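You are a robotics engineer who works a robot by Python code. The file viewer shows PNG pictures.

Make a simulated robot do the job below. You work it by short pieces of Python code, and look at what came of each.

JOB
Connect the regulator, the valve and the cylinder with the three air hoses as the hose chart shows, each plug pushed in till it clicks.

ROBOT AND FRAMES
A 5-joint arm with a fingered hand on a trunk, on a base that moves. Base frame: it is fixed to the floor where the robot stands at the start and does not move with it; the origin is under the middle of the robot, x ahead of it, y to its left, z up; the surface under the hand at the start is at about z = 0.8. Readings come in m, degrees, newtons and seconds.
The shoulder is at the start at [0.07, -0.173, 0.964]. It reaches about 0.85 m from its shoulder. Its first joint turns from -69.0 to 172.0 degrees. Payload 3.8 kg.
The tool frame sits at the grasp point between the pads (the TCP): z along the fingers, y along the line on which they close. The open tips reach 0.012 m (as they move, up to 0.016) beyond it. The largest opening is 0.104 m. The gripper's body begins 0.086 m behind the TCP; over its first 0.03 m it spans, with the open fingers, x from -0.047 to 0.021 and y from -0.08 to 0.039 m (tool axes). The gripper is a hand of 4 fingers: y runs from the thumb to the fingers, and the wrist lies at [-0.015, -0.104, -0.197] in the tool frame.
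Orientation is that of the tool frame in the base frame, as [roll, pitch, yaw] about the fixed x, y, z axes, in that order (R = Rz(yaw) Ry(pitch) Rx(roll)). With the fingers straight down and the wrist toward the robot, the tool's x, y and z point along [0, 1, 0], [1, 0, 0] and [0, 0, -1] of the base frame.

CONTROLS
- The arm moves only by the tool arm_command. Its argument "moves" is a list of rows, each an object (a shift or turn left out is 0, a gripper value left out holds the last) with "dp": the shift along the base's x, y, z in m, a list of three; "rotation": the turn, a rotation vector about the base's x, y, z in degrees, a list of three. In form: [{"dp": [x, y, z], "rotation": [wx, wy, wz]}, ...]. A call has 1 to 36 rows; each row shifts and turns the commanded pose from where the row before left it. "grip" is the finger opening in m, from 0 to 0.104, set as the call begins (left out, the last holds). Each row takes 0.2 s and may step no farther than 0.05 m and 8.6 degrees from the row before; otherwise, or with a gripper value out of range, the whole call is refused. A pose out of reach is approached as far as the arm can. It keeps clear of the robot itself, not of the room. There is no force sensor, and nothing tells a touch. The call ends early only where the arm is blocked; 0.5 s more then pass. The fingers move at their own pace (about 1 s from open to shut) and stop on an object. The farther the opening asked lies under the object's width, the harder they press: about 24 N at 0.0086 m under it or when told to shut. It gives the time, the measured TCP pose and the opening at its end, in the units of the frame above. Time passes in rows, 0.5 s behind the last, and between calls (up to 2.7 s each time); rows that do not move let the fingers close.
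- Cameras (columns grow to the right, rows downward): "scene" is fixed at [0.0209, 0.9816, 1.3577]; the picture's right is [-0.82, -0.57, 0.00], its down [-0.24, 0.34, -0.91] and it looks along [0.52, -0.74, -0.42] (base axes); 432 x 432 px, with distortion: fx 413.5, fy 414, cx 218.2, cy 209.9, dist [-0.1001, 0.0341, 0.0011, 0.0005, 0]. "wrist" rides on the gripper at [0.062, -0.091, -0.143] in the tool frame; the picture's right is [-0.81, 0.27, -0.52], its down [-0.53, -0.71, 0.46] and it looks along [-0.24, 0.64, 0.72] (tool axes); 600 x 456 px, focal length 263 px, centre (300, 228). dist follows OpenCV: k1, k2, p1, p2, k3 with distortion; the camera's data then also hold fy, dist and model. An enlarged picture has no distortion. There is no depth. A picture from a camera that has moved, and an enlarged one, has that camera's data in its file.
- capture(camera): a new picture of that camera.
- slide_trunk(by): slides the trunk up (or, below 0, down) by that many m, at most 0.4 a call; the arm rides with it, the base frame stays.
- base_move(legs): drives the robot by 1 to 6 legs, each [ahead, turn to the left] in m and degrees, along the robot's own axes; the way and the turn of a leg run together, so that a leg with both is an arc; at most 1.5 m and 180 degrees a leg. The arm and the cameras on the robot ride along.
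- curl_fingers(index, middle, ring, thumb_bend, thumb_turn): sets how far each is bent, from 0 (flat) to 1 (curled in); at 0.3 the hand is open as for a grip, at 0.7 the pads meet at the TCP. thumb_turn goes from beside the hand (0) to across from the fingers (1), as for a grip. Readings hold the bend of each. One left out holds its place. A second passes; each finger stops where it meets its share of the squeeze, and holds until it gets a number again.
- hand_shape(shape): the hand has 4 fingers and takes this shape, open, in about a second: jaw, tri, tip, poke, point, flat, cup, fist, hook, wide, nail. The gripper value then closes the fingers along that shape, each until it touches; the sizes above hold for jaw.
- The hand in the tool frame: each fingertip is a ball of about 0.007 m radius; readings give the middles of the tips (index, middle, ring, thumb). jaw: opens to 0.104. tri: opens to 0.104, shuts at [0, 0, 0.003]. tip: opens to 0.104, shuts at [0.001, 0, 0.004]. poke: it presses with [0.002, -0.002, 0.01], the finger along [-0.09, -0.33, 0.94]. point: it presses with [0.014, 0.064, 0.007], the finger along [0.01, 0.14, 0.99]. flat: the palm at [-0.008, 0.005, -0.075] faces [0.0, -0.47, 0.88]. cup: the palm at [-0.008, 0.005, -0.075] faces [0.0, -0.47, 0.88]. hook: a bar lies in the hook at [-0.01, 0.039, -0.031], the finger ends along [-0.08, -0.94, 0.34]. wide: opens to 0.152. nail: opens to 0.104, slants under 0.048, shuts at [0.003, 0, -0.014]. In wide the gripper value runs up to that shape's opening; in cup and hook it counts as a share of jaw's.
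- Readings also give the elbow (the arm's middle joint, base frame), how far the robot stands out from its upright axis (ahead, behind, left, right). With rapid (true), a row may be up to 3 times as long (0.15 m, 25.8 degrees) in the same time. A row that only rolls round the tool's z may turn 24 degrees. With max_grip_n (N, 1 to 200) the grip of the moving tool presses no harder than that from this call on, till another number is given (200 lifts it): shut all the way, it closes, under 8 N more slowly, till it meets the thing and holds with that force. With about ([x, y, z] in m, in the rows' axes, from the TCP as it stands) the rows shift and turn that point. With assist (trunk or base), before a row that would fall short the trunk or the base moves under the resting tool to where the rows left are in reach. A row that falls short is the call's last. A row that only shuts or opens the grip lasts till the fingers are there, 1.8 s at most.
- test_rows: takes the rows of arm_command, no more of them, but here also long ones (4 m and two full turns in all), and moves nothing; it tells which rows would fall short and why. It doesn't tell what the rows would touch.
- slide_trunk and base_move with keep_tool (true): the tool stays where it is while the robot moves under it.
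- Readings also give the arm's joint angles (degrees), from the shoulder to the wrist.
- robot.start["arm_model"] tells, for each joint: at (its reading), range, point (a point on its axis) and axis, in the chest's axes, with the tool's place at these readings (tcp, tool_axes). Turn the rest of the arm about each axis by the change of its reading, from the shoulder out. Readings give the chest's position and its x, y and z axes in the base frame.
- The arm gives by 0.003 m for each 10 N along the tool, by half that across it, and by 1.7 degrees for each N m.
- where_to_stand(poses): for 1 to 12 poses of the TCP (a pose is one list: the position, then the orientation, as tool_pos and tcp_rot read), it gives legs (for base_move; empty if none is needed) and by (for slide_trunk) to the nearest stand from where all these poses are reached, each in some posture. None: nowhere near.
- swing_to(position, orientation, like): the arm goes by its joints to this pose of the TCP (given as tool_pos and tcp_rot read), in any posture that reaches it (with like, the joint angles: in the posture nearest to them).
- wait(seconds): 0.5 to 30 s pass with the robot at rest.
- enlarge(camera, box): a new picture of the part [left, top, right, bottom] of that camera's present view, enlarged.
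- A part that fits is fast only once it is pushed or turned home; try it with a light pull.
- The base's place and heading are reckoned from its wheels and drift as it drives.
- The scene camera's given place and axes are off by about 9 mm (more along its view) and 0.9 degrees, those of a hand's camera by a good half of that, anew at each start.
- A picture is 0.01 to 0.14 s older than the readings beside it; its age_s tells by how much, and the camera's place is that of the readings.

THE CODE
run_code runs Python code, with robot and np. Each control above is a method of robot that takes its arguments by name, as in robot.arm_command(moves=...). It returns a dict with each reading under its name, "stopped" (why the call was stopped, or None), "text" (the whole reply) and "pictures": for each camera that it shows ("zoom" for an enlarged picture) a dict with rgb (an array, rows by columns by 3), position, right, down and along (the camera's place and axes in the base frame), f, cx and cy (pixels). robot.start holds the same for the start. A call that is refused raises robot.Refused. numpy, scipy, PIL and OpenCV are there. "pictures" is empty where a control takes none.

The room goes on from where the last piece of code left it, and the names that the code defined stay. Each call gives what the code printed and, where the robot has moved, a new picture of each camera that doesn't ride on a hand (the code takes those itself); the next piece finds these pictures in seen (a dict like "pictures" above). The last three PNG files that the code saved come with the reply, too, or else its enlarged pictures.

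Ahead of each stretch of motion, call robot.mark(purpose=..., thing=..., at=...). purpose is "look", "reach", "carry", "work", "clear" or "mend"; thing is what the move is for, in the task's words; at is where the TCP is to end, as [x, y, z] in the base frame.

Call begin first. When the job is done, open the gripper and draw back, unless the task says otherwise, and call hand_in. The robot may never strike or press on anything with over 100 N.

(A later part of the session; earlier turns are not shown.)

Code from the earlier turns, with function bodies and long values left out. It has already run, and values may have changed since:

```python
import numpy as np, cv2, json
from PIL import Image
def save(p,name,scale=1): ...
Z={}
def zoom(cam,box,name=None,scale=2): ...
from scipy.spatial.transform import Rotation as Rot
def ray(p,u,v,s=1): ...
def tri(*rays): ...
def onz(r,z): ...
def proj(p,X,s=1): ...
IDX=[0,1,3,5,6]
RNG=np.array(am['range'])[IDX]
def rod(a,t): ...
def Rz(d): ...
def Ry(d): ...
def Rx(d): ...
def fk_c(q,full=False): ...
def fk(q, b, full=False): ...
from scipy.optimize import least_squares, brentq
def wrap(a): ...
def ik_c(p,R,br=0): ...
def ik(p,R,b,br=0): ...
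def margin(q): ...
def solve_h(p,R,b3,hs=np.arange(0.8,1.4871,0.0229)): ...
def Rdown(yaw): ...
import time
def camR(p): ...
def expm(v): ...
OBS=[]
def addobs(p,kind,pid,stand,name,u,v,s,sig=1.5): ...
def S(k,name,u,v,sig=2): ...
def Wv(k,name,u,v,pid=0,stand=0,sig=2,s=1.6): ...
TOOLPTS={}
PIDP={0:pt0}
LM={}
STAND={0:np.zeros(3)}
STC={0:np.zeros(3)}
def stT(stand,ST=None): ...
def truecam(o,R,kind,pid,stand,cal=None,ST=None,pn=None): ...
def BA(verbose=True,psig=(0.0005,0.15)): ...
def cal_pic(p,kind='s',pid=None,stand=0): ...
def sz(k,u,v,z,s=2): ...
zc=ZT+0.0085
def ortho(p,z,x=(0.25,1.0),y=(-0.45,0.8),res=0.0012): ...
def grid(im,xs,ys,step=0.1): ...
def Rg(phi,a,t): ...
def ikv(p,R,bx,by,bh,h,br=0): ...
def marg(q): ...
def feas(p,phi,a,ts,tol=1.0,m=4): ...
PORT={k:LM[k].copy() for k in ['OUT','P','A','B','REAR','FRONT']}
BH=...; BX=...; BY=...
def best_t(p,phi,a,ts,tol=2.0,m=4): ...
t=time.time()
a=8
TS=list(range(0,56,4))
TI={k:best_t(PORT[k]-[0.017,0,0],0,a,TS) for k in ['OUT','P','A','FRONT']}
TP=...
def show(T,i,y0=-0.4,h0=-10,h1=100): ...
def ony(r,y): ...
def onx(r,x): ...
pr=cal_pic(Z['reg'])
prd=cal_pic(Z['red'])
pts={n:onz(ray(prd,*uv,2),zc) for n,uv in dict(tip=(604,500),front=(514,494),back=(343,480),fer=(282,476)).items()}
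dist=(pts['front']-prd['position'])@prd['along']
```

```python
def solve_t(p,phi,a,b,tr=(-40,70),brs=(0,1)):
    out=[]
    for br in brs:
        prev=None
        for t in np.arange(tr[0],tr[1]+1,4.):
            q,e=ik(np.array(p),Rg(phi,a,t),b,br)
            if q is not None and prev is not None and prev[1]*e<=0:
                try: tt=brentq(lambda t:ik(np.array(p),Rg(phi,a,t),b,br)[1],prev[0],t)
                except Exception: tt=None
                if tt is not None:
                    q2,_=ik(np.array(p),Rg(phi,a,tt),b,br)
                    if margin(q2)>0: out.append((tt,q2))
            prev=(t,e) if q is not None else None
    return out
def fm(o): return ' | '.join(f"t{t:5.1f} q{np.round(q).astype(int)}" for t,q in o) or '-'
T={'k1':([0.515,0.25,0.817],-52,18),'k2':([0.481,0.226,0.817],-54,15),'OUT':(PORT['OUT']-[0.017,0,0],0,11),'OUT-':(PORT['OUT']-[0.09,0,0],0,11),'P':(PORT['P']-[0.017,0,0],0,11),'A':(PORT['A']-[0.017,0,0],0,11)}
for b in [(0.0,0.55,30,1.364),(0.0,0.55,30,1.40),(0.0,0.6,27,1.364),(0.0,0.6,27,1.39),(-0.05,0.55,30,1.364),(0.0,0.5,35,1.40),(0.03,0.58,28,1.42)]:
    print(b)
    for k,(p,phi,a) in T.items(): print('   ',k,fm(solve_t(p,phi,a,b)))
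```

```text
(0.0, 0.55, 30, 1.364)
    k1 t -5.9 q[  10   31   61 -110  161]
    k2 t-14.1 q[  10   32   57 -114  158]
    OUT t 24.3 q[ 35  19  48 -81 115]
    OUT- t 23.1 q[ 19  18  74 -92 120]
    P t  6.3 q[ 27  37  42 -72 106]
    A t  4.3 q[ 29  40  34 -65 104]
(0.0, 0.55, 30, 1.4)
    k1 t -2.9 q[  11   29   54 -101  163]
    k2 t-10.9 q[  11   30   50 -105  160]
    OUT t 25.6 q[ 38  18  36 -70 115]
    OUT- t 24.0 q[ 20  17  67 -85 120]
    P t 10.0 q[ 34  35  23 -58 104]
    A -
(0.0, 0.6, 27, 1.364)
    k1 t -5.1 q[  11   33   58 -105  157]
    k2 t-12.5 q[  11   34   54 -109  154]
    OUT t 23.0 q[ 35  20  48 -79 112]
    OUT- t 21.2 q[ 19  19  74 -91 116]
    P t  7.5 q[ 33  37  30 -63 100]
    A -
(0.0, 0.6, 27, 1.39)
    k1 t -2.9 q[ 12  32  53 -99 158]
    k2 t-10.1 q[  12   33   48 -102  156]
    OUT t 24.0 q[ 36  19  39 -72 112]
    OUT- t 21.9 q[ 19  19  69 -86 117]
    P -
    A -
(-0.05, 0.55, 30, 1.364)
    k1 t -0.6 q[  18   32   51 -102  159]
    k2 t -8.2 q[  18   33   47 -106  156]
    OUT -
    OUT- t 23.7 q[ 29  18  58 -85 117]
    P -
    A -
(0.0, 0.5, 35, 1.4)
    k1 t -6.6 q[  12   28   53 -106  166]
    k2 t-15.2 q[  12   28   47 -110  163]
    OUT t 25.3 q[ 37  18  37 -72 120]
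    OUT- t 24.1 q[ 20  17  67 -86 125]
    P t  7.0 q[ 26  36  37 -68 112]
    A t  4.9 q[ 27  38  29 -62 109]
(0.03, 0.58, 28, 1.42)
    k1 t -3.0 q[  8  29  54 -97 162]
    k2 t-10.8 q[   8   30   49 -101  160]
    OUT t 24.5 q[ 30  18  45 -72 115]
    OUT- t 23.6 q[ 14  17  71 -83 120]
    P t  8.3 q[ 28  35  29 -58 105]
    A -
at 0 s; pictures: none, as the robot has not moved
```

```python
def h_range(p,phi,a,b3,ts,m=3,tol=0.7,j4min=22):
    hs=np.arange(0.95,1.487,0.004); F=np.zeros(len(hs),bool)
    for t in ts:
        for br in (0,1):
            q,e=ikv(np.array(p),Rg(phi,a,t),b3[0],b3[1],b3[2],hs,br)
            with np.errstate(invalid='ignore'): F|=(np.abs(e)<tol)&(marg(q)>m)&(q[:,2]>j4min)
    return f"{hs[F].min():.2f}-{hs[F].max():.2f}" if F.any() else '    -    '
T.update(r1=([0.42,0.531,0.816],-152,11),r2=([0.403,0.566,0.816],-150,11))
for x in (0.0,0.04):
  for y in (0.45,0.5,0.55,0.6):
    for hd in (22,26,30,34,38):
        print(x,y,hd,' '.join(k+':'+h_range(*T[k],(x,y,hd),np.arange(-2,2.1,1) if k[0] in 'kr' else np.arange(0,38,1.)) for k in ['k1','k2','OUT','P','A','r1','r2']))
```

```text
0.0 0.45 22 k1:    -     k2:    -     OUT:1.13-1.36 P:1.16-1.40 A:1.14-1.39 r1:    -     r2:    -    
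0.0 0.45 26 k1:    -     k2:    -     OUT:1.15-1.38 P:1.17-1.41 A:1.15-1.41 r1:    -     r2:    -    
0.0 0.45 30 k1:    -     k2:1.39-1.43 OUT:1.17-1.39 P:1.18-1.42 A:1.16-1.41 r1:    -     r2:    -    
0.0 0.45 34 k1:    -     k2:    -     OUT:1.19-1.41 P:1.19-1.43 A:1.26-1.42 r1:    -     r2:    -    
0.0 0.45 38 k1:    -     k2:    -     OUT:1.21-1.42 P:1.27-1.43 A:1.35-1.43 r1:    -     r2:    -    
0.0 0.5 22 k1:    -     k2:    -     OUT:1.15-1.38 P:1.14-1.39 A:1.11-1.38 r1:    -     r2:    -    
0.0 0.5 26 k1:    -     k2:1.38-1.44 OUT:1.17-1.40 P:1.15-1.41 A:1.12-1.39 r1:    -     r2:    -    
0.0 0.5 30 k1:1.37-1.41 k2:1.45-1.49 OUT:1.19-1.41 P:1.16-1.41 A:1.24-1.40 r1:    -     r2:    -    
0.0 0.5 34 k1:1.43-1.47 k2:    -     OUT:1.20-1.42 P:1.27-1.42 A:1.33-1.41 r1:1.01-1.04 r2:    -    
0.0 0.5 38 k1:1.47-1.48 k2:    -     OUT:1.22-1.43 P:1.35-1.43 A:1.38-1.41 r1:1.12-1.13 r2:0.95-1.02
0.0 0.55 22 k1:    -     k2:1.36-1.42 OUT:1.17-1.39 P:1.11-1.38 A:1.07-1.36 r1:    -     r2:    -    
0.0 0.55 26 k1:1.35-1.39 k2:1.43-1.47 OUT:1.18-1.41 P:1.12-1.39 A:1.21-1.37 r1:    -     r2:    -    
0.0 0.55 30 k1:1.41-1.45 k2:1.47-1.48 OUT:1.20-1.42 P:1.25-1.40 A:1.31-1.38 r1:1.08-1.10 r2:    -    
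0.0 0.55 34 k1:1.45-1.47 k2:    -     OUT:1.21-1.43 P:1.33-1.41 A:1.36-1.39 r1:1.15-1.16 r2:1.08-1.10
0.0 0.55 38 k1:    -     k2:    -     OUT:1.22-1.44 P:1.38-1.41 A:1.39-1.39 r1:1.19-1.20 r2:1.15-1.16
0.0 0.6 22 k1:1.33-1.37 k2:1.40-1.45 OUT:1.17-1.40 P:1.07-1.36 A:1.01-1.33 r1:0.95-1.05 r2:    -    
0.0 0.6 26 k1:1.38-1.43 k2:1.45-1.47 OUT:1.19-1.41 P:1.21-1.37 A:1.27-1.35 r1:1.12-1.14 r2:1.01-1.06
0.0 0.6 30 k1:1.43-1.46 k2:    -     OUT:1.20-1.43 P:1.31-1.38 A:1.33-1.35 r1:1.17-1.19 r2:1.13-1.14
0.0 0.6 34 k1:    -     k2:    -     OUT:1.21-1.43 P:1.36-1.39 A:1.36-1.36 r1:1.21-1.21 r2:1.17-1.19
0.0 0.6 38 k1:    -     k2:    -     OUT:1.22-1.44 P:1.39-1.39 A:    -     r1:    -     r2:1.21-1.21
0.04 0.45 22 k1:    -     k2:    -     OUT:1.18-1.37 P:1.20-1.45 A:1.19-1.45 r1:    -     r2:    -    
0.04 0.45 26 k1:    -     k2:    -     OUT:1.20-1.44 P:1.21-1.47 A:1.20-1.46 r1:    -     r2:    -    
0.04 0.45 30 k1:    -     k2:    -     OUT:1.21-1.45 P:1.22-1.47 A:1.22-1.46 r1:    -     r2:    -    
0.04 0.45 34 k1:    -     k2:    -     OUT:1.23-1.46 P:1.23-1.48 A:1.33-1.47 r1:    -     r2:    -    
0.04 0.45 38 k1:    -     k2:    -     OUT:1.24-1.47 P:1.33-1.48 A:1.39-1.47 r1:    -     r2:    -    
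0.04 0.5 22 k1:    -     k2:    -     OUT:1.20-1.44 P:1.19-1.45 A:1.16-1.43 r1:    -     r2:    -    
0.04 0.5 26 k1:    -     k2:1.41-1.47 OUT:1.21-1.45 P:1.19-1.46 A:1.21-1.45 r1:    -     r2:    -    
0.04 0.5 30 k1:1.39-1.41 k2:1.48-1.49 OUT:1.23-1.46 P:1.23-1.46 A:1.32-1.45 r1:    -     r2:    -    
0.04 0.5 34 k1:    -     k2:    -     OUT:1.24-1.47 P:1.33-1.47 A:1.38-1.45 r1:1.05-1.06 r2:    -    
0.04 0.5 38 k1:    -     k2:    -     OUT:1.25-1.48 P:1.39-1.47 A:1.43-1.46 r1:1.13-1.14 r2:0.95-1.03
0.04 0.55 22 k1:    -     k2:1.39-1.45 OUT:1.21-1.45 P:1.16-1.43 A:1.19-1.42 r1:    -     r2:    -    
0.04 0.55 26 k1:1.37-1.43 k2:1.46-1.49 OUT:1.22-1.46 P:1.22-1.44 A:1.31-1.43 r1:    -     r2:    -    
0.04 0.55 30 k1:1.44-1.48 k2:    -     OUT:1.24-1.47 P:1.32-1.45 A:1.37-1.43 r1:1.11-1.12 r2:    -    
0.04 0.55 34 k1:1.49-1.49 k2:    -     OUT:1.25-1.48 P:1.38-1.45 A:1.41-1.44 r1:1.17-1.17 r2:1.10-1.11
0.04 0.55 38 k1:    -     k2:    -     OUT:1.26-1.49 P:1.43-1.46 A:1.44-1.44 r1:1.20-1.21 r2:1.16-1.16
0.04 0.6 22 k1:1.35-1.41 k2:1.44-1.49 OUT:1.21-1.46 P:1.19-1.42 A:1.28-1.40 r1:1.08-1.10 r2:    -    
0.04 0.6 26 k1:1.42-1.47 k2:1.49-1.49 OUT:1.23-1.47 P:1.31-1.43 A:1.35-1.41 r1:1.15-1.16 r2:1.07-1.09
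0.04 0.6 30 k1:1.47-1.49 k2:    -     OUT:1.24-1.47 P:1.37-1.43 A:1.39-1.41 r1:1.19-1.20 r2:1.15-1.15
0.04 0.6 34 k1:    -     k2:    -     OUT:1.25-1.48 P:1.41-1.44 A:    -     r1:    -     r2:1.19-1.19
0.04 0.6 38 k1:    -     k2:    -     OUT:1.26-1.49 P:1.44-1.44 A:    -     r1:    -     r2:    -
at 0 s; pictures: none, as the robot has not moved
```

```python
robot.mark(purpose='reach',thing='black hose, first plug',at=[0.515,0.25,0.817])
r=robot.slide_trunk(by=0.4); print(r['text'])
r=robot.base_move(legs=[[0,90],[0.55,0],[0,-64]]); print(r['text'])
r=robot.hand_shape(shape='tri'); print(r['text'])
last=r
w=robot.capture(camera='wrist')['pictures']['wrist']; save(w,'a.png',1.5); Z['w1']=w
```

```text
time_s: 5.0
tool_pos: [0.5664, -0.1958, 1.6501]
tcp_rot: [179.9, -0.3, 90.1]
opening: 0.1036
shape: jaw
bend: [0.3, 0.3, 0.3, 0.3, 0.97]
fingertips: [[0.0061, 0.058, 0.0029], [-0.0109, 0.0595, 0.0038], [-0.0287, 0.0593, 0.0002], [-0.0002, -0.0587, 0.0016]]
joint angles: [132.2, 3.6, 0.0, 19.3, 0.0, -114.5, -3.5]
elbow: [0.3, -0.1945, 1.6122]
trunk travel left (down, up): [-0.817, 0.123]
robot x, y, heading: [-0.0018, -0.0054, 0.1]
stands out: [0.642, 0.272, 0.309, 0.309]
chest position: [-0.0006, -0.0042, 1.364]
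chest axes: [[1.0, 0.0002, 0.0006], [-0.0002, 1.0, 0.0001], [-0.0006, -0.0001, 1.0]]
time_s: 15.0
tool_pos: [0.6082, 0.6142, 1.6511]
tcp_rot: [179.9, -0.3, 116.0]
opening: 0.1036
shape: jaw
bend: [0.3, 0.3, 0.3, 0.3, 0.97]
fingertips: [[0.0061, 0.058, 0.0029], [-0.0109, 0.0595, 0.0038], [-0.0287, 0.0593, 0.0002], [-0.0002, -0.0587, 0.0016]]
joint angles: [132.3, 3.6, 0.0, 19.2, 0.0, -114.5, -3.5]
elbow: [0.369, 0.498, 1.612]
trunk travel left (down, up): [-0.816, 0.124]
robot x, y, heading: [0.0165, 0.5412, 26.0]
stands out: [0.642, 0.272, 0.309, 0.309]
chest position: [0.0156, 0.5391, 1.3632]
chest axes: [[0.9003, 0.4354, -0.0001], [-0.4354, 0.9003, 0.0], [0.0001, 0.0001, 1.0]]
time_s: 15.9
tool_pos: [0.6081, 0.6141, 1.651]
tcp_rot: [180.0, -0.3, 116.0]
opening: 0.1022
shape: tri
bend: [0.31, 0.3, 0.93, 0.3, 0.97]
fingertips: [[0.0086, 0.0586, 0.0025], [-0.0094, 0.0592, 0.0041], [-0.0245, -0.0068, -0.0519], [-0.0002, -0.0587, 0.0016]]
joint angles: [132.3, 3.6, 0.0, 19.2, 0.0, -114.5, -3.5]
elbow: [0.369, 0.498, 1.612]
trunk travel left (down, up): [-0.816, 0.124]
robot x, y, heading: [0.0165, 0.5412, 26.0]
stands out: [0.642, 0.272, 0.309, 0.309]
chest position: [0.0156, 0.5389, 1.3632]
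chest axes: [[0.9, 0.4358, 0.0], [-0.4358, 0.9, 0.0001], [0.0001, -0.0001, 1.0]]
at 16 s; pictures: scene, a.png
```

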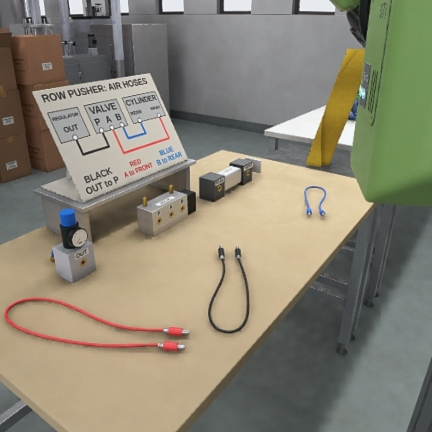

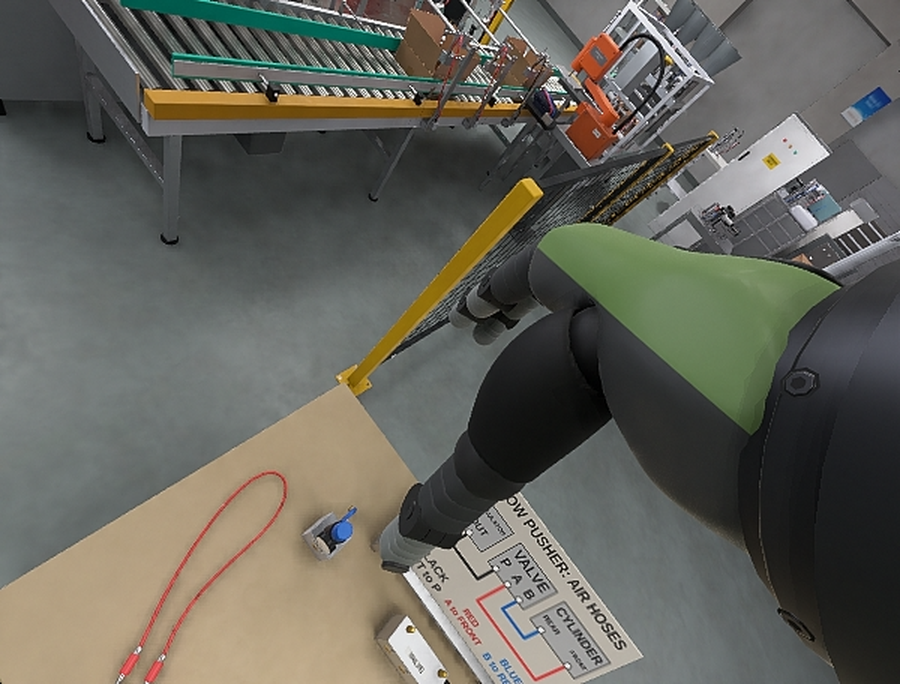

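```python
def pose(r=None):
    r=r or last
    return np.array(r['tool_pos']),Rot.from_euler('xyz',r['tcp_rot'],degrees=True).as_matrix()
Z['w1_chart']=zoom('wrist',[290,335,420,456],'a.png',1.6)
Z['w1_valve']=zoom('wrist',[236,390,316,456],'b.png',1.6)
Z['w1_reg']=zoom('wrist',[180,320,260,385],'c.png',1.6)
for k,ns in [('w1_chart',['chA','chB','chR','chF','ch1','ch2','ch3']),('w1_valve',['sil1','sil2','v_ftl','v_fbl','v_btl']),('w1_reg',['r_fbl','r_ftl','r_ftr','r_btl'])]:
    print(k,{n:proj(cal_pic(Z[k],'w'),LM[n],1.6).round() for n in ns})
```

```text
w1_chart {'chA': array([365., 333.]), 'chB': array([412., 397.]), 'chR': array([502., 518.]), 'chF': array([609., 661.]), 'ch1': array([783., 653.]), 'ch2': array([637., 715.]), 'ch3': array([458., 474.])}
w1_valve {'sil1': array([448., 341.]), 'sil2': array([688., 673.]), 'v_ftl': array([256., 424.]), 'v_fbl': array([156., 399.]), 'v_btl': array([399., 236.])}
w1_reg {'r_fbl': array([233., 427.]), 'r_ftl': array([297., 402.]), 'r_ftr': array([445., 605.]), 'r_btl': array([468., 252.])}
at 16 s; pictures: a.png, b.png, c.png
```

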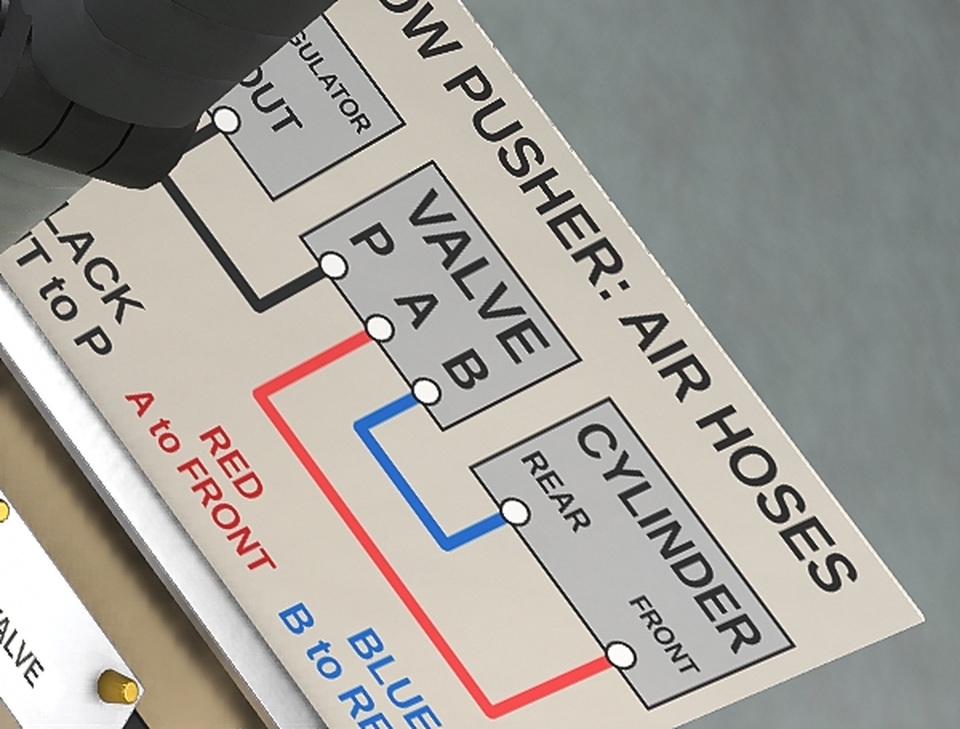

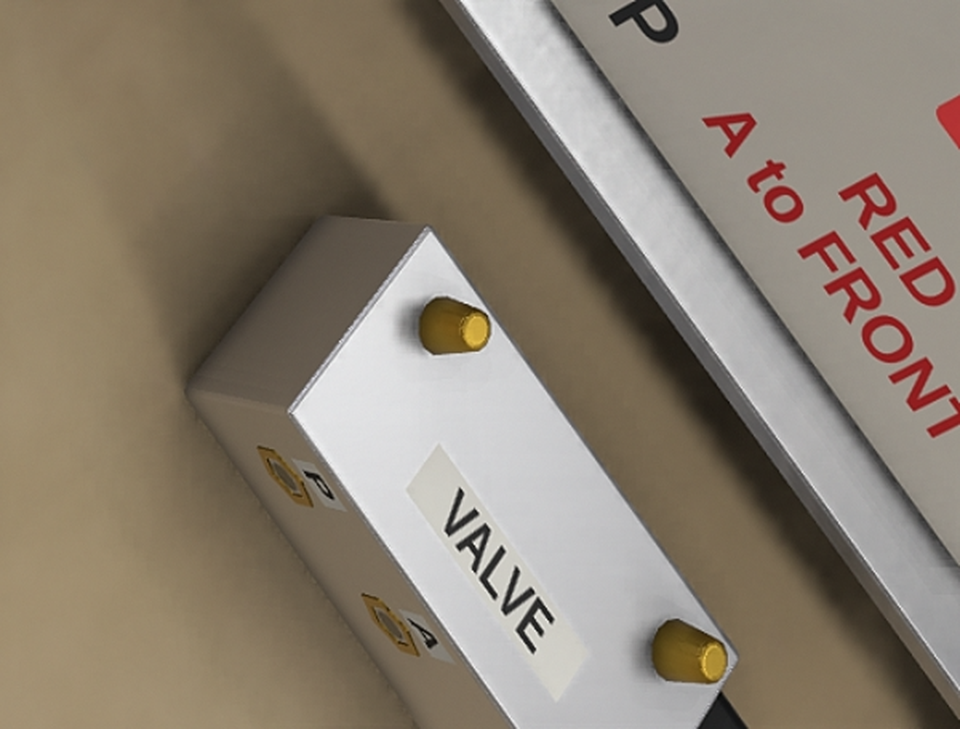

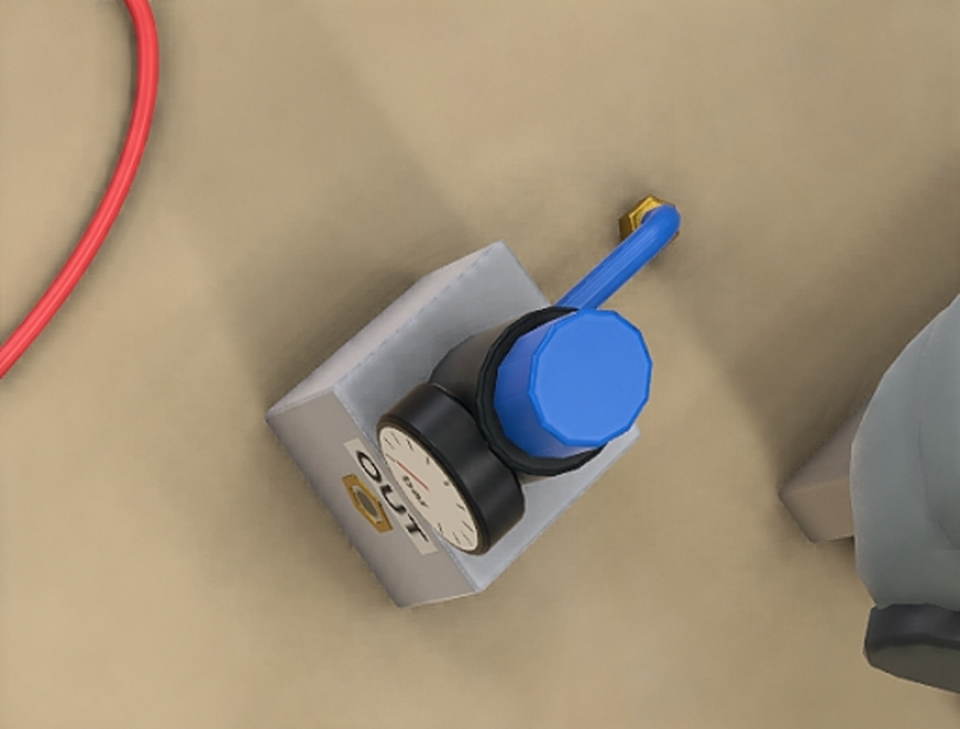

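```python
STAND[1]=np.zeros(3); STC[1]=np.array([0.0156,0.539,0]); PIDP[1]=pose()[0]; CUR=1
for n,uv in dict(chA=(379,328),chB=(426,391),chR=(514,512),chF=(621,655),ch1=(793,645),ch2=(649,708),ch3=(471,468),ch4=(444,429)).items(): Wv('w1_chart',n,*uv,pid=1,stand=1,sig=1.5)
for n,uv in dict(sil1=(476,330),sil2=(712,661),P=(285,477),A=(391,625)).items(): Wv('w1_valve',n,*uv,pid=1,stand=1,sig=2)
for n,uv in dict(v_ftl=(290,411),v_fbl=(187,390),v_btl=(429,227)).items(): Wv('w1_valve',n,*uv,pid=1,stand=1,sig=4)
for n,uv in dict(r_fbl=(266,416),r_ftl=(333,388),r_ftr=(480,592),r_btl=(501,241),r_fbr=(401,607)).items(): Wv('w1_reg',n,*uv,pid=1,stand=1,sig=4)
Wv('w1_reg','OUT',367,503,pid=1,stand=1,sig=2)
BA()
def chest(r=None):
    r=r or last; c=r['chest position']; ax=np.array(r['chest axes']); 
    return np.array([c[0],c[1],r['robot x, y, heading'][2],c[2]])
def qnow(r=None): return np.array((r or last)['joint angles'])[IDX]
b=chest(); p,R=pose(); pf,Rf=fk(qnow(),b); print(b,p-pf,np.degrees(Rot.from_matrix(R@Rf.T).as_rotvec()),ik(p,R,b))
for d in (1,2,4,8):
    print(d,robot.test_rows(moves=[{'dp':[0,0,0.02],'rotation':[0,0,d]}])['text'][:300])
```

```text
chi2 28.674756360419227 n 149
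scene [-0.0018  0.0021 -0.0065] [-0.4792  0.4137 -0.4419] wrist [ 0.0019  0.0021 -0.0032] [-0.1368  0.5991 -0.1774] yaw [0.0295]
stand 1 [-0.011   0.0013] 0.29178917419565775
OUT [0.7175 0.51   0.8442] [0.0033 0.0025 0.0023]
P [0.7178 0.2519 0.8443] [0.0025 0.0019 0.0021]
A [0.7179 0.2026 0.8444] [0.0024 0.0017 0.0021]
B [0.7179 0.153  0.8443] [0.0023 0.0017 0.0021]
REAR [ 0.7184 -0.0359  0.844 ] [0.002  0.0014 0.0021]
FRONT [ 0.7185 -0.2145  0.844 ] [0.002  0.0016 0.0021]
v_fbl [0.7191 0.2761 0.8054] [0.0027 0.0019 0.0024]
v_ftl [0.719  0.276  0.8789] [0.0026 0.002  0.0021]
r_ftl [0.718  0.544  0.8795] [0.0034 0.0026 0.0022]
[ 0.0156  0.5389 26.      1.3632] [-0.0004 -0.0005  0.0002] [-0.0173  0.0059 -0.129 ] (array([ 132.484 ,    3.6029,   18.9292, -114.4199,   -3.4094]), np.float64(-0.10512869414754901))
1 would fall short: row 1 (row 1: the arm is stretched; short by 0.017 m and 1.0 degrees; no clear posture reaches the last pose from here; with assist the robot looks for a place from which the rows are in reach)
fingertips at the last pose, as now bent (base frame): [[0.655, 0.647, 1.669], [0.664, 0
2 would fall short: row 1 (row 1: the arm is stretched; short by 0.017 m and 2.0 degrees; no clear posture reaches the last pose from here; with assist the robot looks for a place from which the rows are in reach)
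fingertips at the last pose, as now bent (base frame): [[0.655, 0.648, 1.669], [0.664, 0
4 would fall short: row 1 (row 1: the arm is stretched; short by 0.018 m and 4.0 degrees; no clear posture reaches the last pose from here; with assist the robot looks for a place from which the rows are in reach)
fingertips at the last pose, as now bent (base frame): [[0.653, 0.649, 1.669], [0.663, 0
8 would fall short: row 1 (row 1: the arm is stretched; short by 0.018 m and 7.0 degrees; no clear posture reaches the last pose from here; with assist the robot looks for a place from which the rows are in reach)
fingertips at the last pose, as now bent (base frame): [[0.651, 0.653, 1.669], [0.661, 0
at 16 s; pictures: scene
```

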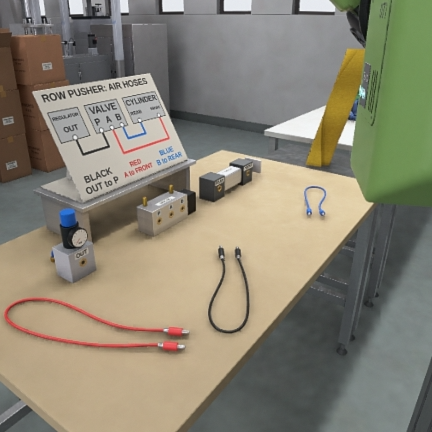

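```python
def w2r(p,R=None):
    Rs,ts=stT(CUR); return (Rs.T@(np.array(p)-ts)) if R is None else (Rs.T@(np.array(p)-ts),Rs.T@R)
def r2w(p,R=None):
    Rs,ts=stT(CUR); return (Rs@np.array(p)+ts) if R is None else (Rs@np.array(p)+ts,Rs@R)
def bworld():
    b=chest(); c=r2w([b[0],b[1],b[3]]); return np.array([c[0],c[1],b[2]+np.degrees(STAND[CUR][2]),b[3]])
def rows_from(poses,start):
    rows=[];p0,R0_=start
    for p,R in poses:
        rows.append({'dp':[float(x) for x in p-p0],'rotation':[float(x) for x in np.degrees(Rot.from_matrix(R@R0_.T).as_rotvec())]}); p0,R0_=p,R
    return rows
def resample(dense,dmax=0.045,amax=8.0,ease=True):
    s=[0]
    for (p0,Ra),(p1,Rb) in zip(dense[:-1],dense[1:]):
        s.append(s[-1]+max(np.linalg.norm(p1-p0)/dmax,np.degrees(Rot.from_matrix(Rb@Ra.T).magnitude())/amax,1e-9))
    s=np.array(s); tot=s[-1]
    n=int(np.ceil(tot+(1.0 if ease else 0))); w=np.ones(n)
    if ease and n>2: w[0]=w[-1]=0.5
    c=np.cumsum(w)/w.sum()*tot; out=[]
    for x in c:
        i=min(np.searchsorted(s,x-1e-9),len(s)-1); i=max(i,1); f=(x-s[i-1])/(s[i]-s[i-1]); (p0,Ra),(p1,Rb)=dense[i-1],dense[i]
        out.append((p0+f*(p1-p0),expm(f*Rot.from_matrix(Rb@Ra.T).as_rotvec())@Ra))
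    return out
def rdesc(R):
    x=R[:,0]; phi=np.degrees(np.arctan2(x[1],x[0])); return phi,np.degrees(np.arcsin(x[2])),np.degrees(-np.arcsin(R[2,1]))
ZT=LM['v_fbl'][2]; zc=ZT+0.0075
print(ZT, sz('k_b',233,440,zc),sz('k_b',630,440,zc))
bw=bworld(); print(bw)
k1=sz('k_b',240,440,zc)+0.009*np.array([np.cos(np.radians(-52)),np.sin(np.radians(-52)),0]); print(k1)
for a in (12,15,18):
    for dz in (0.003,0.03,0.06): print(a,dz,fm(solve_t(k1+[0,0,dz],-52,a,bw)))
```

```text
0.8053929536739916 [0.5058 0.2608 0.8129] [0.4727 0.2369 0.8129]
[ 0.0046  0.5402 26.2918  1.3632]
[0.5108 0.2533 0.8129]
12 0.003 t -4.6 q[  14   28   62 -112  156]
12 0.03 -
12 0.06 -
15 0.003 t -2.2 q[  11   28   66 -111  159]
15 0.03 -
15 0.06 -
18 0.003 t  0.5 q[   8   28   70 -110  162]
18 0.03 -
18 0.06 -
at 16 s; pictures: none, as the robot has not moved
```

```python
def ik_soft(p,R,b,q0,m=3.0,wt=(0.15,1,1)):
    """position exact; orientation weighted about the tool's x (roll about plug), y, z"""
    def f(q):
        pp,RR=fk(q,b); e=Rot.from_matrix(RR@R.T).as_rotvec(); d=R@DPLUG; ea=e@d
        return np.concatenate([(pp-p)*1000,np.degrees(e-ea*d)*0.1*wt[1],[np.degrees(ea)*0.1*wt[0]]])
    lo,hi=RNG[:,0]+m,RNG[:,1]-m; lo=lo.copy(); lo[2]=15
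    s=least_squares(f,np.clip(q0,lo+1e-3,hi-1e-3),bounds=(lo,hi)); return s.x
DPLUG=np.array([np.cos(np.radians(11)),0,np.sin(np.radians(11))])
def jpath(qs,b,n=40):
    from scipy.interpolate import PchipInterpolator
    qs=np.array(qs); s=np.r_[0,np.cumsum(np.linalg.norm(np.diff(qs,axis=0),axis=1)+1e-6)]
    f=PchipInterpolator(s,qs); return [f(x) for x in np.linspace(0,s[-1],n*(len(qs)-1))]
def plan(qs,**kw):
    b=chest(); dense=[fk(q,b) for q in qs]; return rows_from(resample(dense,**kw),dense[0] if CMD is None else CMD),dense
CMD=None
qg=solve_t(k1+[0,0,0.003],-52,17,bw)[0][1]
qpre=ik_soft(k1+[0,0,0.06],Rg(-52,17,0),bw,qg,wt=(1,1,1)); print(qg,qpre,rdesc(fk(qpre,bw)[1]))
q0=ik(*pose(),chest())[0]
qm=(q0+qpre)/2; qm[2]=85; qm[0]=58
qs=jpath([q0,qm,qpre],bw)
for q in qs[::6]:
    p,R,pts,_=fk(q,bw,True); print(q.round(),p,pts[2],pts[3])
rows,dense=plan(qs); print(len(rows)); print(robot.test_rows(moves=rows)['text'])
```

```text
[   9.1855   27.9772   68.8588 -110.2642  161.3147] [  -3.2701   32.7222   94.4951 -112.      165.3141] (np.float64(-46.33250350879383), np.float64(26.38059386723153), np.float64(7.192843937849171))
[ 132.    4.   19. -114.   -3.] [0.5966 0.6188 1.6513] [0.3579 0.502  1.614 ] [0.5102 0.5578 1.8483]
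[ 122.    5.   32. -114.    7.] [0.6392 0.6242 1.6217] [0.3982 0.5102 1.5693] [0.5424 0.5548 1.811 ]
[ 112.    7.   44. -114.   18.] [0.6757 0.6246 1.5828] [0.4307 0.5141 1.5182] [0.5687 0.5509 1.7648]
[ 102.    9.   55. -114.   29.] [0.7052 0.6206 1.5351] [0.4546 0.5133 1.4623] [0.589  0.5467 1.7114]
[  92.   11.   65. -114.   40.] [0.7275 0.6124 1.4793] [0.4691 0.5074 1.4037] [0.604  0.5425 1.6522]
[  82.   13.   73. -114.   52.] [0.7423 0.6    1.4156] [0.4737 0.4964 1.3444] [0.6147 0.538  1.5886]
[  71.   15.   80. -113.   65.] [0.7495 0.5829 1.3442] [0.4687 0.4803 1.2866] [0.6221 0.5326 1.521 ]
[  61.   18.   84. -113.   77.] [0.7487 0.5595 1.2649] [0.4544 0.4595 1.2325] [0.6271 0.5252 1.4495]
[  51.   20.   87. -113.   90.] [0.7378 0.5282 1.1805] [0.4317 0.4342 1.1839] [0.6277 0.5141 1.3747]
[  40.   22.   89. -113.  104.] [0.7154 0.489  1.1009] [0.4017 0.4049 1.1427] [0.6186 0.4982 1.3023]
[  30.   25.   91. -113.  118.] [0.6818 0.4423 1.0286] [0.3659 0.3725 1.1104] [0.6003 0.4777 1.2338]
[  19.   27.   93. -112.  132.] [0.6377 0.3887 0.9657] [0.3261 0.3379 1.0881] [0.5737 0.4526 1.1703]
[   9.   30.   94. -112.  147.] [0.5839 0.3291 0.9146] [0.2843 0.3022 1.0765] [0.5398 0.4232 1.1127]
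[  -2.   32.   94. -112.  163.] [0.5218 0.2644 0.8775] [0.2424 0.2664 1.0756] [0.4993 0.3891 1.0619]
26
every row is in reach
fingertips at the last pose, as now bent (base frame): [[0.486, 0.2, 0.867], [0.476, 0.211, 0.858], [0.489, 0.282, 0.909], [0.56, 0.291, 0.879]]
at 16 s; pictures: scene
```

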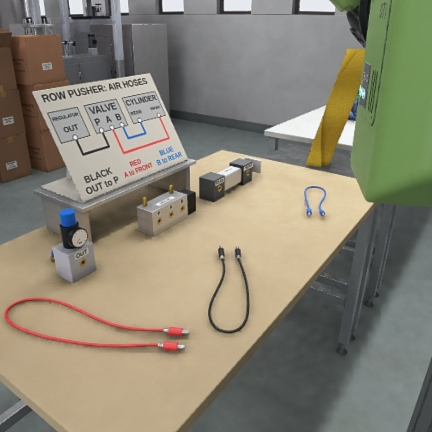

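```python
def brief(r):
    p,R=pose(r); pw,Rw=r2w(p,R)
    print('stopped',r['stopped'],'| t',r['time_s'],'| world',pw,np.round(rdesc(Rw),1),'| open',r['opening'],'| q',qnow(r),'| h',r['chest position'][2]); print('   tips',r['fingertips'],r['bend'])
    if r['stopped'] or 'short' in r['text']: print(r['text'][:400])
def go(rows,start,**kw):
    global last,CMD
    r=robot.arm_command(moves=rows,**kw); last=r
    p,R=start
    for m in rows: p=p+np.array(m.get('dp',[0,0,0])); R=expm(np.radians(m.get('rotation',[0,0,0])))@R
    CMD=(p,R); pm,Rm=pose()
    brief(r); print('   meas-cmd',(pm-p)*1000,np.degrees(Rot.from_matrix(Rm@R.T).as_rotvec()))
    return r
qpre=ik_soft(k1+[0,0,0.05],Rg(-52,17,0),bw,qg,wt=(1,1,1))
qm=(q0+qpre)/2; qm[2]=100; qm[0]=55; qm[3]=-110; qm[1]=20
qs=jpath([q0,qm,qpre],bw)
print(np.array([fk(q,bw)[0] for q in qs[::10]]))
rows,dense=plan(qs); tr=robot.test_rows(moves=rows)['text']; print(len(rows),tr[:100])
if tr.startswith('every'):
    go(rows,dense[0],grip=0.028)
    Z['w2']=robot.capture(camera='wrist')['pictures']['wrist']; save(Z['w2'],'a.png',1.5)
```

```text
[[0.5966 0.6188 1.6513]
 [0.6626 0.6145 1.631 ]
 [0.7017 0.6009 1.579 ]
 [0.7219 0.5851 1.497 ]
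 [0.7328 0.5648 1.3831]
 [0.732  0.5268 1.2335]
 [0.6965 0.4622 1.0841]
 [0.6198 0.3674 0.9519]]
27 every row is in reach
fingertips at the last pose, as now bent (base frame): [[0.485, 0.201, 0.857],
stopped None | t 21.8 | world [0.5098 0.2512 0.8625] [-47.2  24.8   6.1] | open 0.0289 | q [  -1.3   31.8   90.6 -111.8  164.4] | h 1.3632
   tips [[0.0089, 0.0209, 0.0041], [-0.0088, 0.0212, 0.0036], [-0.0253, -0.0078, -0.055], [-0.0009, -0.0222, 0.0038]] [0.59, 0.59, 0.95, 0.59, 1.0]
   meas-cmd [-0.987  -2.0759 -0.3617] [ 0.0321 -0.0168 -0.0399]
at 22 s; pictures: scene, a.png
```

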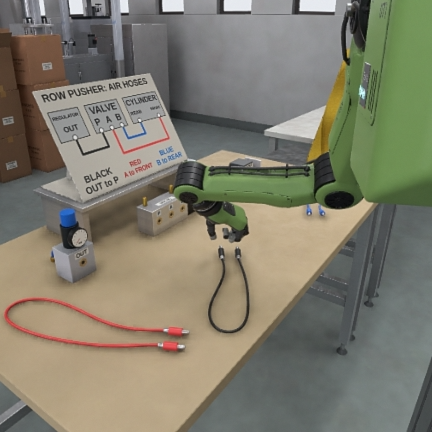

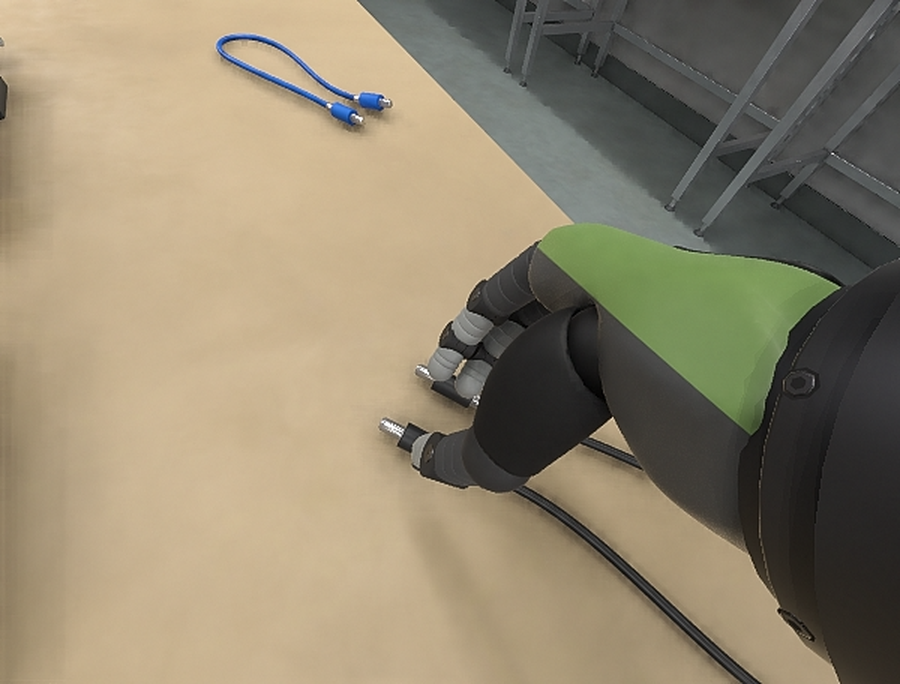

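```python
PIDP[2]=pose()[0]; P2=pose(); last2=last
Z['s2']=zoom('scene',[196,212,256,272],'a.png')
Z['w2z']=zoom('wrist',[235,220,345,320],'b.png',1.6)
Z['w2b']=zoom('wrist',[190,40,290,110],'c.png',1.6)
for f in last['fingertips']:
    X=r2w(P2[0]+P2[1]@np.array(f)); print(X,proj(cal_pic(Z['s2']),X,2).round(),proj(cal_pic(Z['w2z'],'w',None,1),X,1.6).round())
print(Z['s2']['f'],Z['w2z']['f'])
```

```text
[0.5023 0.2295 0.8603] [494. 329.] [494. 187.]
[0.491  0.2411 0.8533] [511. 411.] [636. 272.]
[0.4794 0.286  0.9023] [425. 277.] [1158.  398.]
[0.5261 0.2667 0.861 ] [255. 372.] [445. 613.]
2971.2 1199.9
at 22 s; pictures: a.png, b.png, c.png
```

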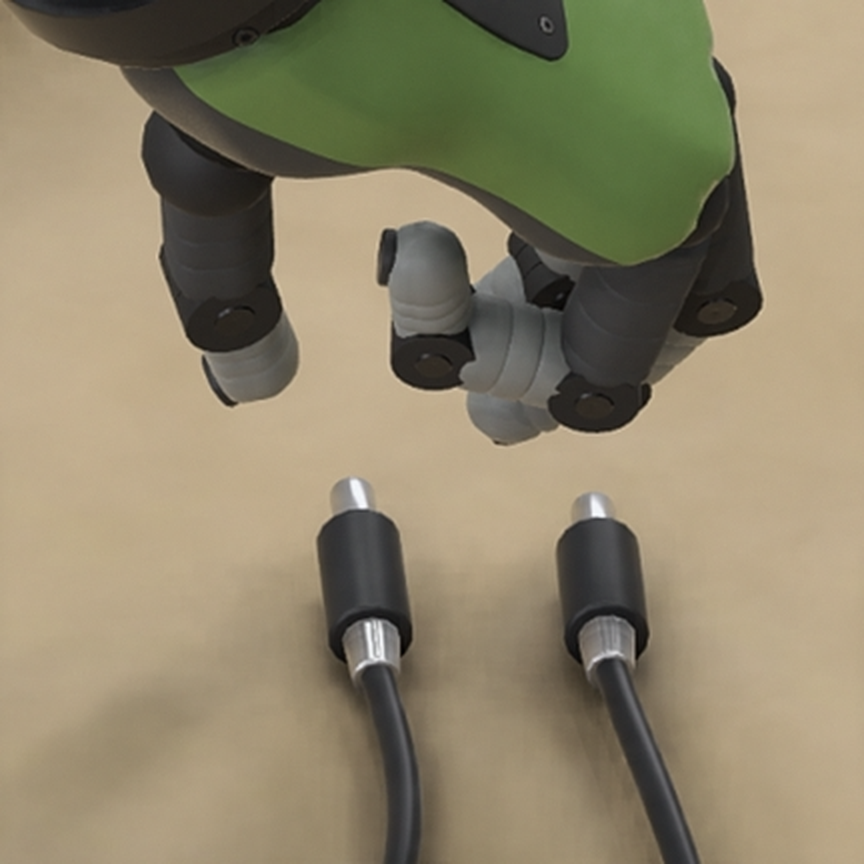

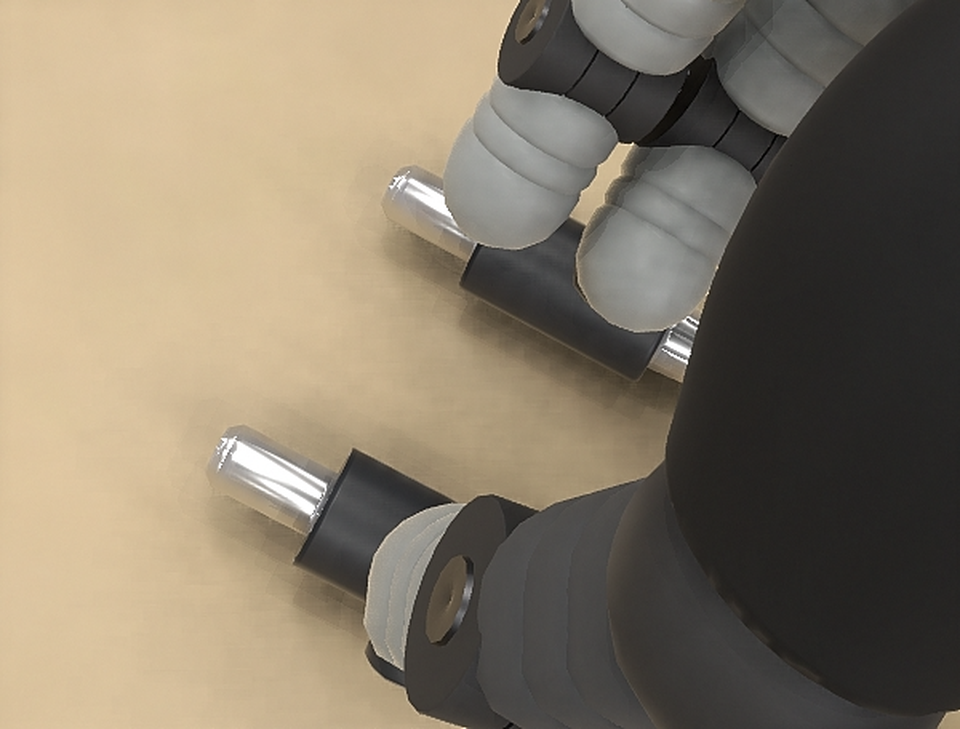

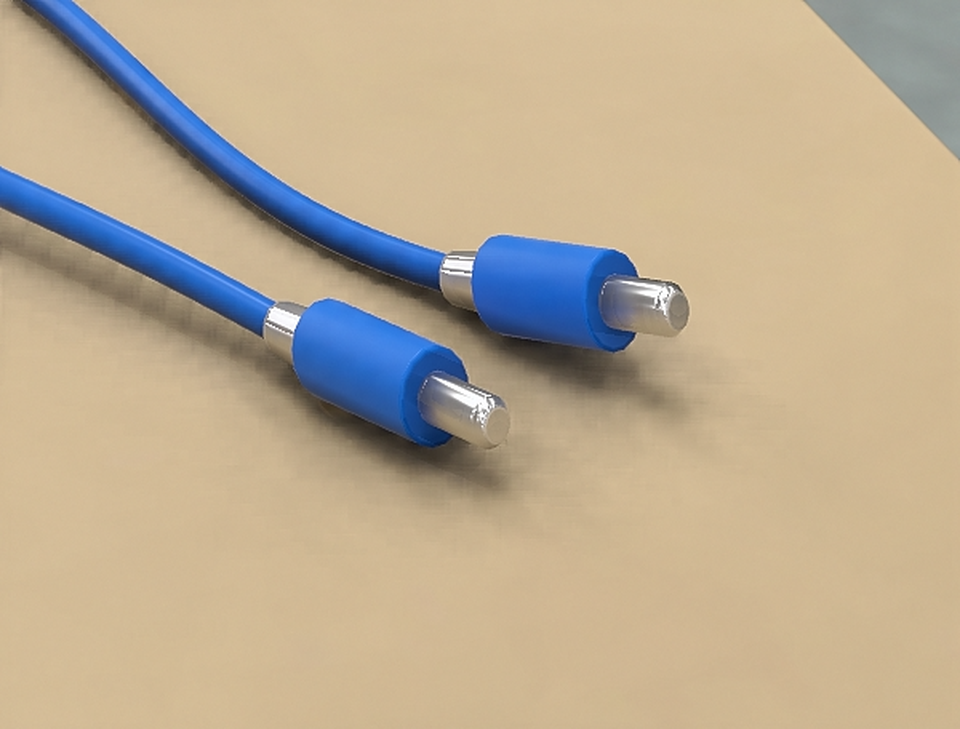

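```python
for i,(a,b) in {0:(None,(513,179)),1:((508,403),(643,265)),2:((427,262),None),3:((258,361),None)}.items():
    n=f'f{i}_2'; TOOLPTS[n]=(2,1,P2[0]+P2[1]@np.array(last2['fingertips'][i]),0.0009)
    if a: S('s2',n,*a,3)
    if b: Wv('w2z',n,*b,pid=2,stand=1,sig=4)
OBS[:]=[o for o in OBS if not(o['name']=='b1tip' and o['kind']=='s')]
S('b_b','b1tip',270,501,3); Wv('w2b','b1tip',497,427,pid=2,stand=1,sig=2)
S('b_b','b2tip',607,492,3); Wv('w2b','b2tip',678,311,pid=2,stand=1,sig=2)
S('s2','k1tip',351,494,4); Wv('w2z','k1tip',217,450,pid=2,stand=1,sig=5)
S('s2','k2tip',592,508,4); Wv('w2z','k2tip',392,186,pid=2,stand=1,sig=5)
BA(); print([LM[k] for k in ['k1tip','k2tip','b1tip','b2tip']])
# plug model: s measured back from the tip
PROF=[(0,0.0026),(0.002,0.004),(0.014,0.004),(0.014,0.0075),(0.040,0.0075),(0.040,0.005),(0.050,0.004)]
def dirv(phi,el): return np.array([np.cos(np.radians(el))*np.cos(np.radians(phi)),np.cos(np.radians(el))*np.sin(np.radians(phi)),np.sin(np.radians(el))])
def projN(p,X,s=1):
    d=np.atleast_2d(X)-p['position']; z=d@p['along']; return np.stack([p['cx']+p['f']*(d@p['right'])/z,p['cy']+p['f']*(d@p['down'])/z],-1)*s
def circ(c,d,r,n=48):
    e1=np.cross(d,[0,0,1.]);e1/=np.linalg.norm(e1);e2=np.cross(d,e1);t=np.linspace(0,2*np.pi,n,endpoint=False)[:,None]
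    return c+r*(np.cos(t)*e1+np.sin(t)*e2)
def hulls(p,tip,d,s):
    out={}
    for nm,idx in dict(nip=(0,1,2),body=(3,4),fer=(5,6)).items():
        P=np.concatenate([projN(p,circ(tip-d*PROF[i][0],d,PROF[i][1]),s) for i in idx]); out[nm]=P[cv2.convexHull(P.astype(np.float32),returnPoints=False)[:,0]]
    return out
def sdist(H,pts):
    A=H;B=np.roll(H,-1,0);E=B-A;L=np.linalg.norm(E,axis=1);ok=L>1e-6;A,E,L=A[ok],E[ok],L[ok]
    N=np.stack([E[:,1],-E[:,0]],-1)/L[:,None]
    if ((A-A.mean(0))*N).sum()<0: N=-N
    return ((np.atleast_2d(pts)[:,None,:]-A[None])*N[None]).sum(-1).max(1)
def fitplug(views,tip0,phi0,el0,prior=None):
    def f(x):
        tip=x[:3]/1000; d=dirv(x[3],x[4]); r=[]
        for p,s,pts in views:
            H=hulls(p,tip,d,s); mm=((tip-p['position'])@p['along'])/p['f']/s*1000
            for nm in pts: r+=list(sdist(H[nm],np.array(pts[nm],float))*mm/0.25)
        if prior: r+=list(prior(tip,d))
        return np.array(r)
    sol=least_squares(f,np.r_[np.array(tip0)*1000,phi0,el0],loss='soft_l1',diff_step=None)
    sd=np.sqrt(np.diag(np.linalg.pinv(sol.jac.T@sol.jac)))
    print('tip',sol.x[:3]/1000,'phi,el',sol.x[3:],'sd',sd.round(2),'rms mm',(0.25*np.sqrt((sol.fun**2).mean())).round(2))
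    return sol.x[:3]/1000,dirv(*sol.x[3:])
def overlay(p,s,plugs,name,pts=(),circles=()):
    im=np.array(Image.fromarray(p['rgb']).resize((int(p['rgb'].shape[1]*s),int(p['rgb'].shape[0]*s)),Image.LANCZOS))
    for tip,d in plugs:
        for H in hulls(p,tip,d,s).values(): cv2.polylines(im,[((H-0.5)*16).astype(np.int32)],True,(0,255,0),1,cv2.LINE_AA,4)
    for X in pts:
        u=projN(p,X,s)[0]; cv2.drawMarker(im,(int(u[0]),int(u[1])),(255,0,255),cv2.MARKER_CROSS,12,1)
    for c,d,r in circles: cv2.polylines(im,[((projN(p,circ(c,d,r),s)-0.5)*16).astype(np.int32)],True,(255,0,255),1,cv2.LINE_AA,4)
    Image.fromarray(im).save(name)
ps=cal_pic(Z['s2']); pw=cal_pic(Z['w2z'],'w',2,1)
K1=fitplug([(ps,2,dict(body=[(317,545),(328,630),(400,535),(412,620),(358,509)],nip=[(331,500),(374,497),(351,477)])),(pw,1.6,dict(body=[(356,449),(450,500),(296,563),(360,596),(345,464),(302,545)],nip=[(250,428),(320,465),(220,484),(295,527),(216,448)]))],LM['k1tip'],-52,8)
K2=fitplug([(ps,2,dict(body=[(556,552),(565,632),(639,545),(649,620),(597,517)],nip=[(571,515),(614,512),(592,492)])),(pw,1.6,dict(body=[(462,287),(550,334),(634,380),(470,260),(646,362)],nip=[(420,167),(392,218),(455,256),(391,184)]))],LM['k2tip'],-54,5)
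overlay(ps,2,[K1,K2],'a.png');overlay(pw,1.6,[K1,K2],'b.png')
print('rear edge z',[K[0]-K[1]*0.04 for K in (K1,K2)],LM['v_fbl'][2])
```

```text
chi2 40.615884606381 n 164
scene [-0.0059  0.0071 -0.0087] [-0.3864  0.3299 -0.3769] wrist [ 0.0007  0.0032 -0.004 ] [ 0.0098  0.7465 -0.2318] yaw [0.0815]
stand 1 [-0.0123  0.0068] 0.20940730903598648
OUT [0.7188 0.5129 0.8409] [0.0031 0.0019 0.0014]
P [0.7192 0.2536 0.8413] [0.0022 0.0016 0.0013]
A [0.7193 0.204  0.8413] [0.0021 0.0015 0.0013]
B [0.7194 0.1541 0.8413] [0.002  0.0014 0.0013]
REAR [ 0.72   -0.0356  0.8411] [0.0016 0.0013 0.0013]
FRONT [ 0.7202 -0.2151  0.8411] [0.0014 0.0014 0.0013]
v_fbl [0.7205 0.2779 0.8022] [0.0024 0.0016 0.0014]
v_ftl [0.7203 0.2779 0.8761] [0.0023 0.0016 0.0013]
r_ftl [0.7191 0.5471 0.8765] [0.0032 0.002  0.0013]
[array([0.5316, 0.2308, 0.8144]), array([0.4969, 0.2055, 0.8114]), array([ 0.4229, -0.0803,  0.8122]), array([ 0.3851, -0.0957,  0.8182])]
tip [0.5315 0.2313 0.8158] phi,el [-50.0578  11.4733] sd [0.18 0.24 0.41 0.55 1.35] rms mm 0.24
tip [0.497  0.2058 0.812 ] phi,el [-53.1686   4.7409] sd [0.17 0.2  0.31 0.52 1.21] rms mm 0.24
rear edge z [array([0.5063, 0.2614, 0.8078]), array([0.4731, 0.2377, 0.8087])] 0.8022227830692522
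at 22 s; pictures: a.png, b.png
```

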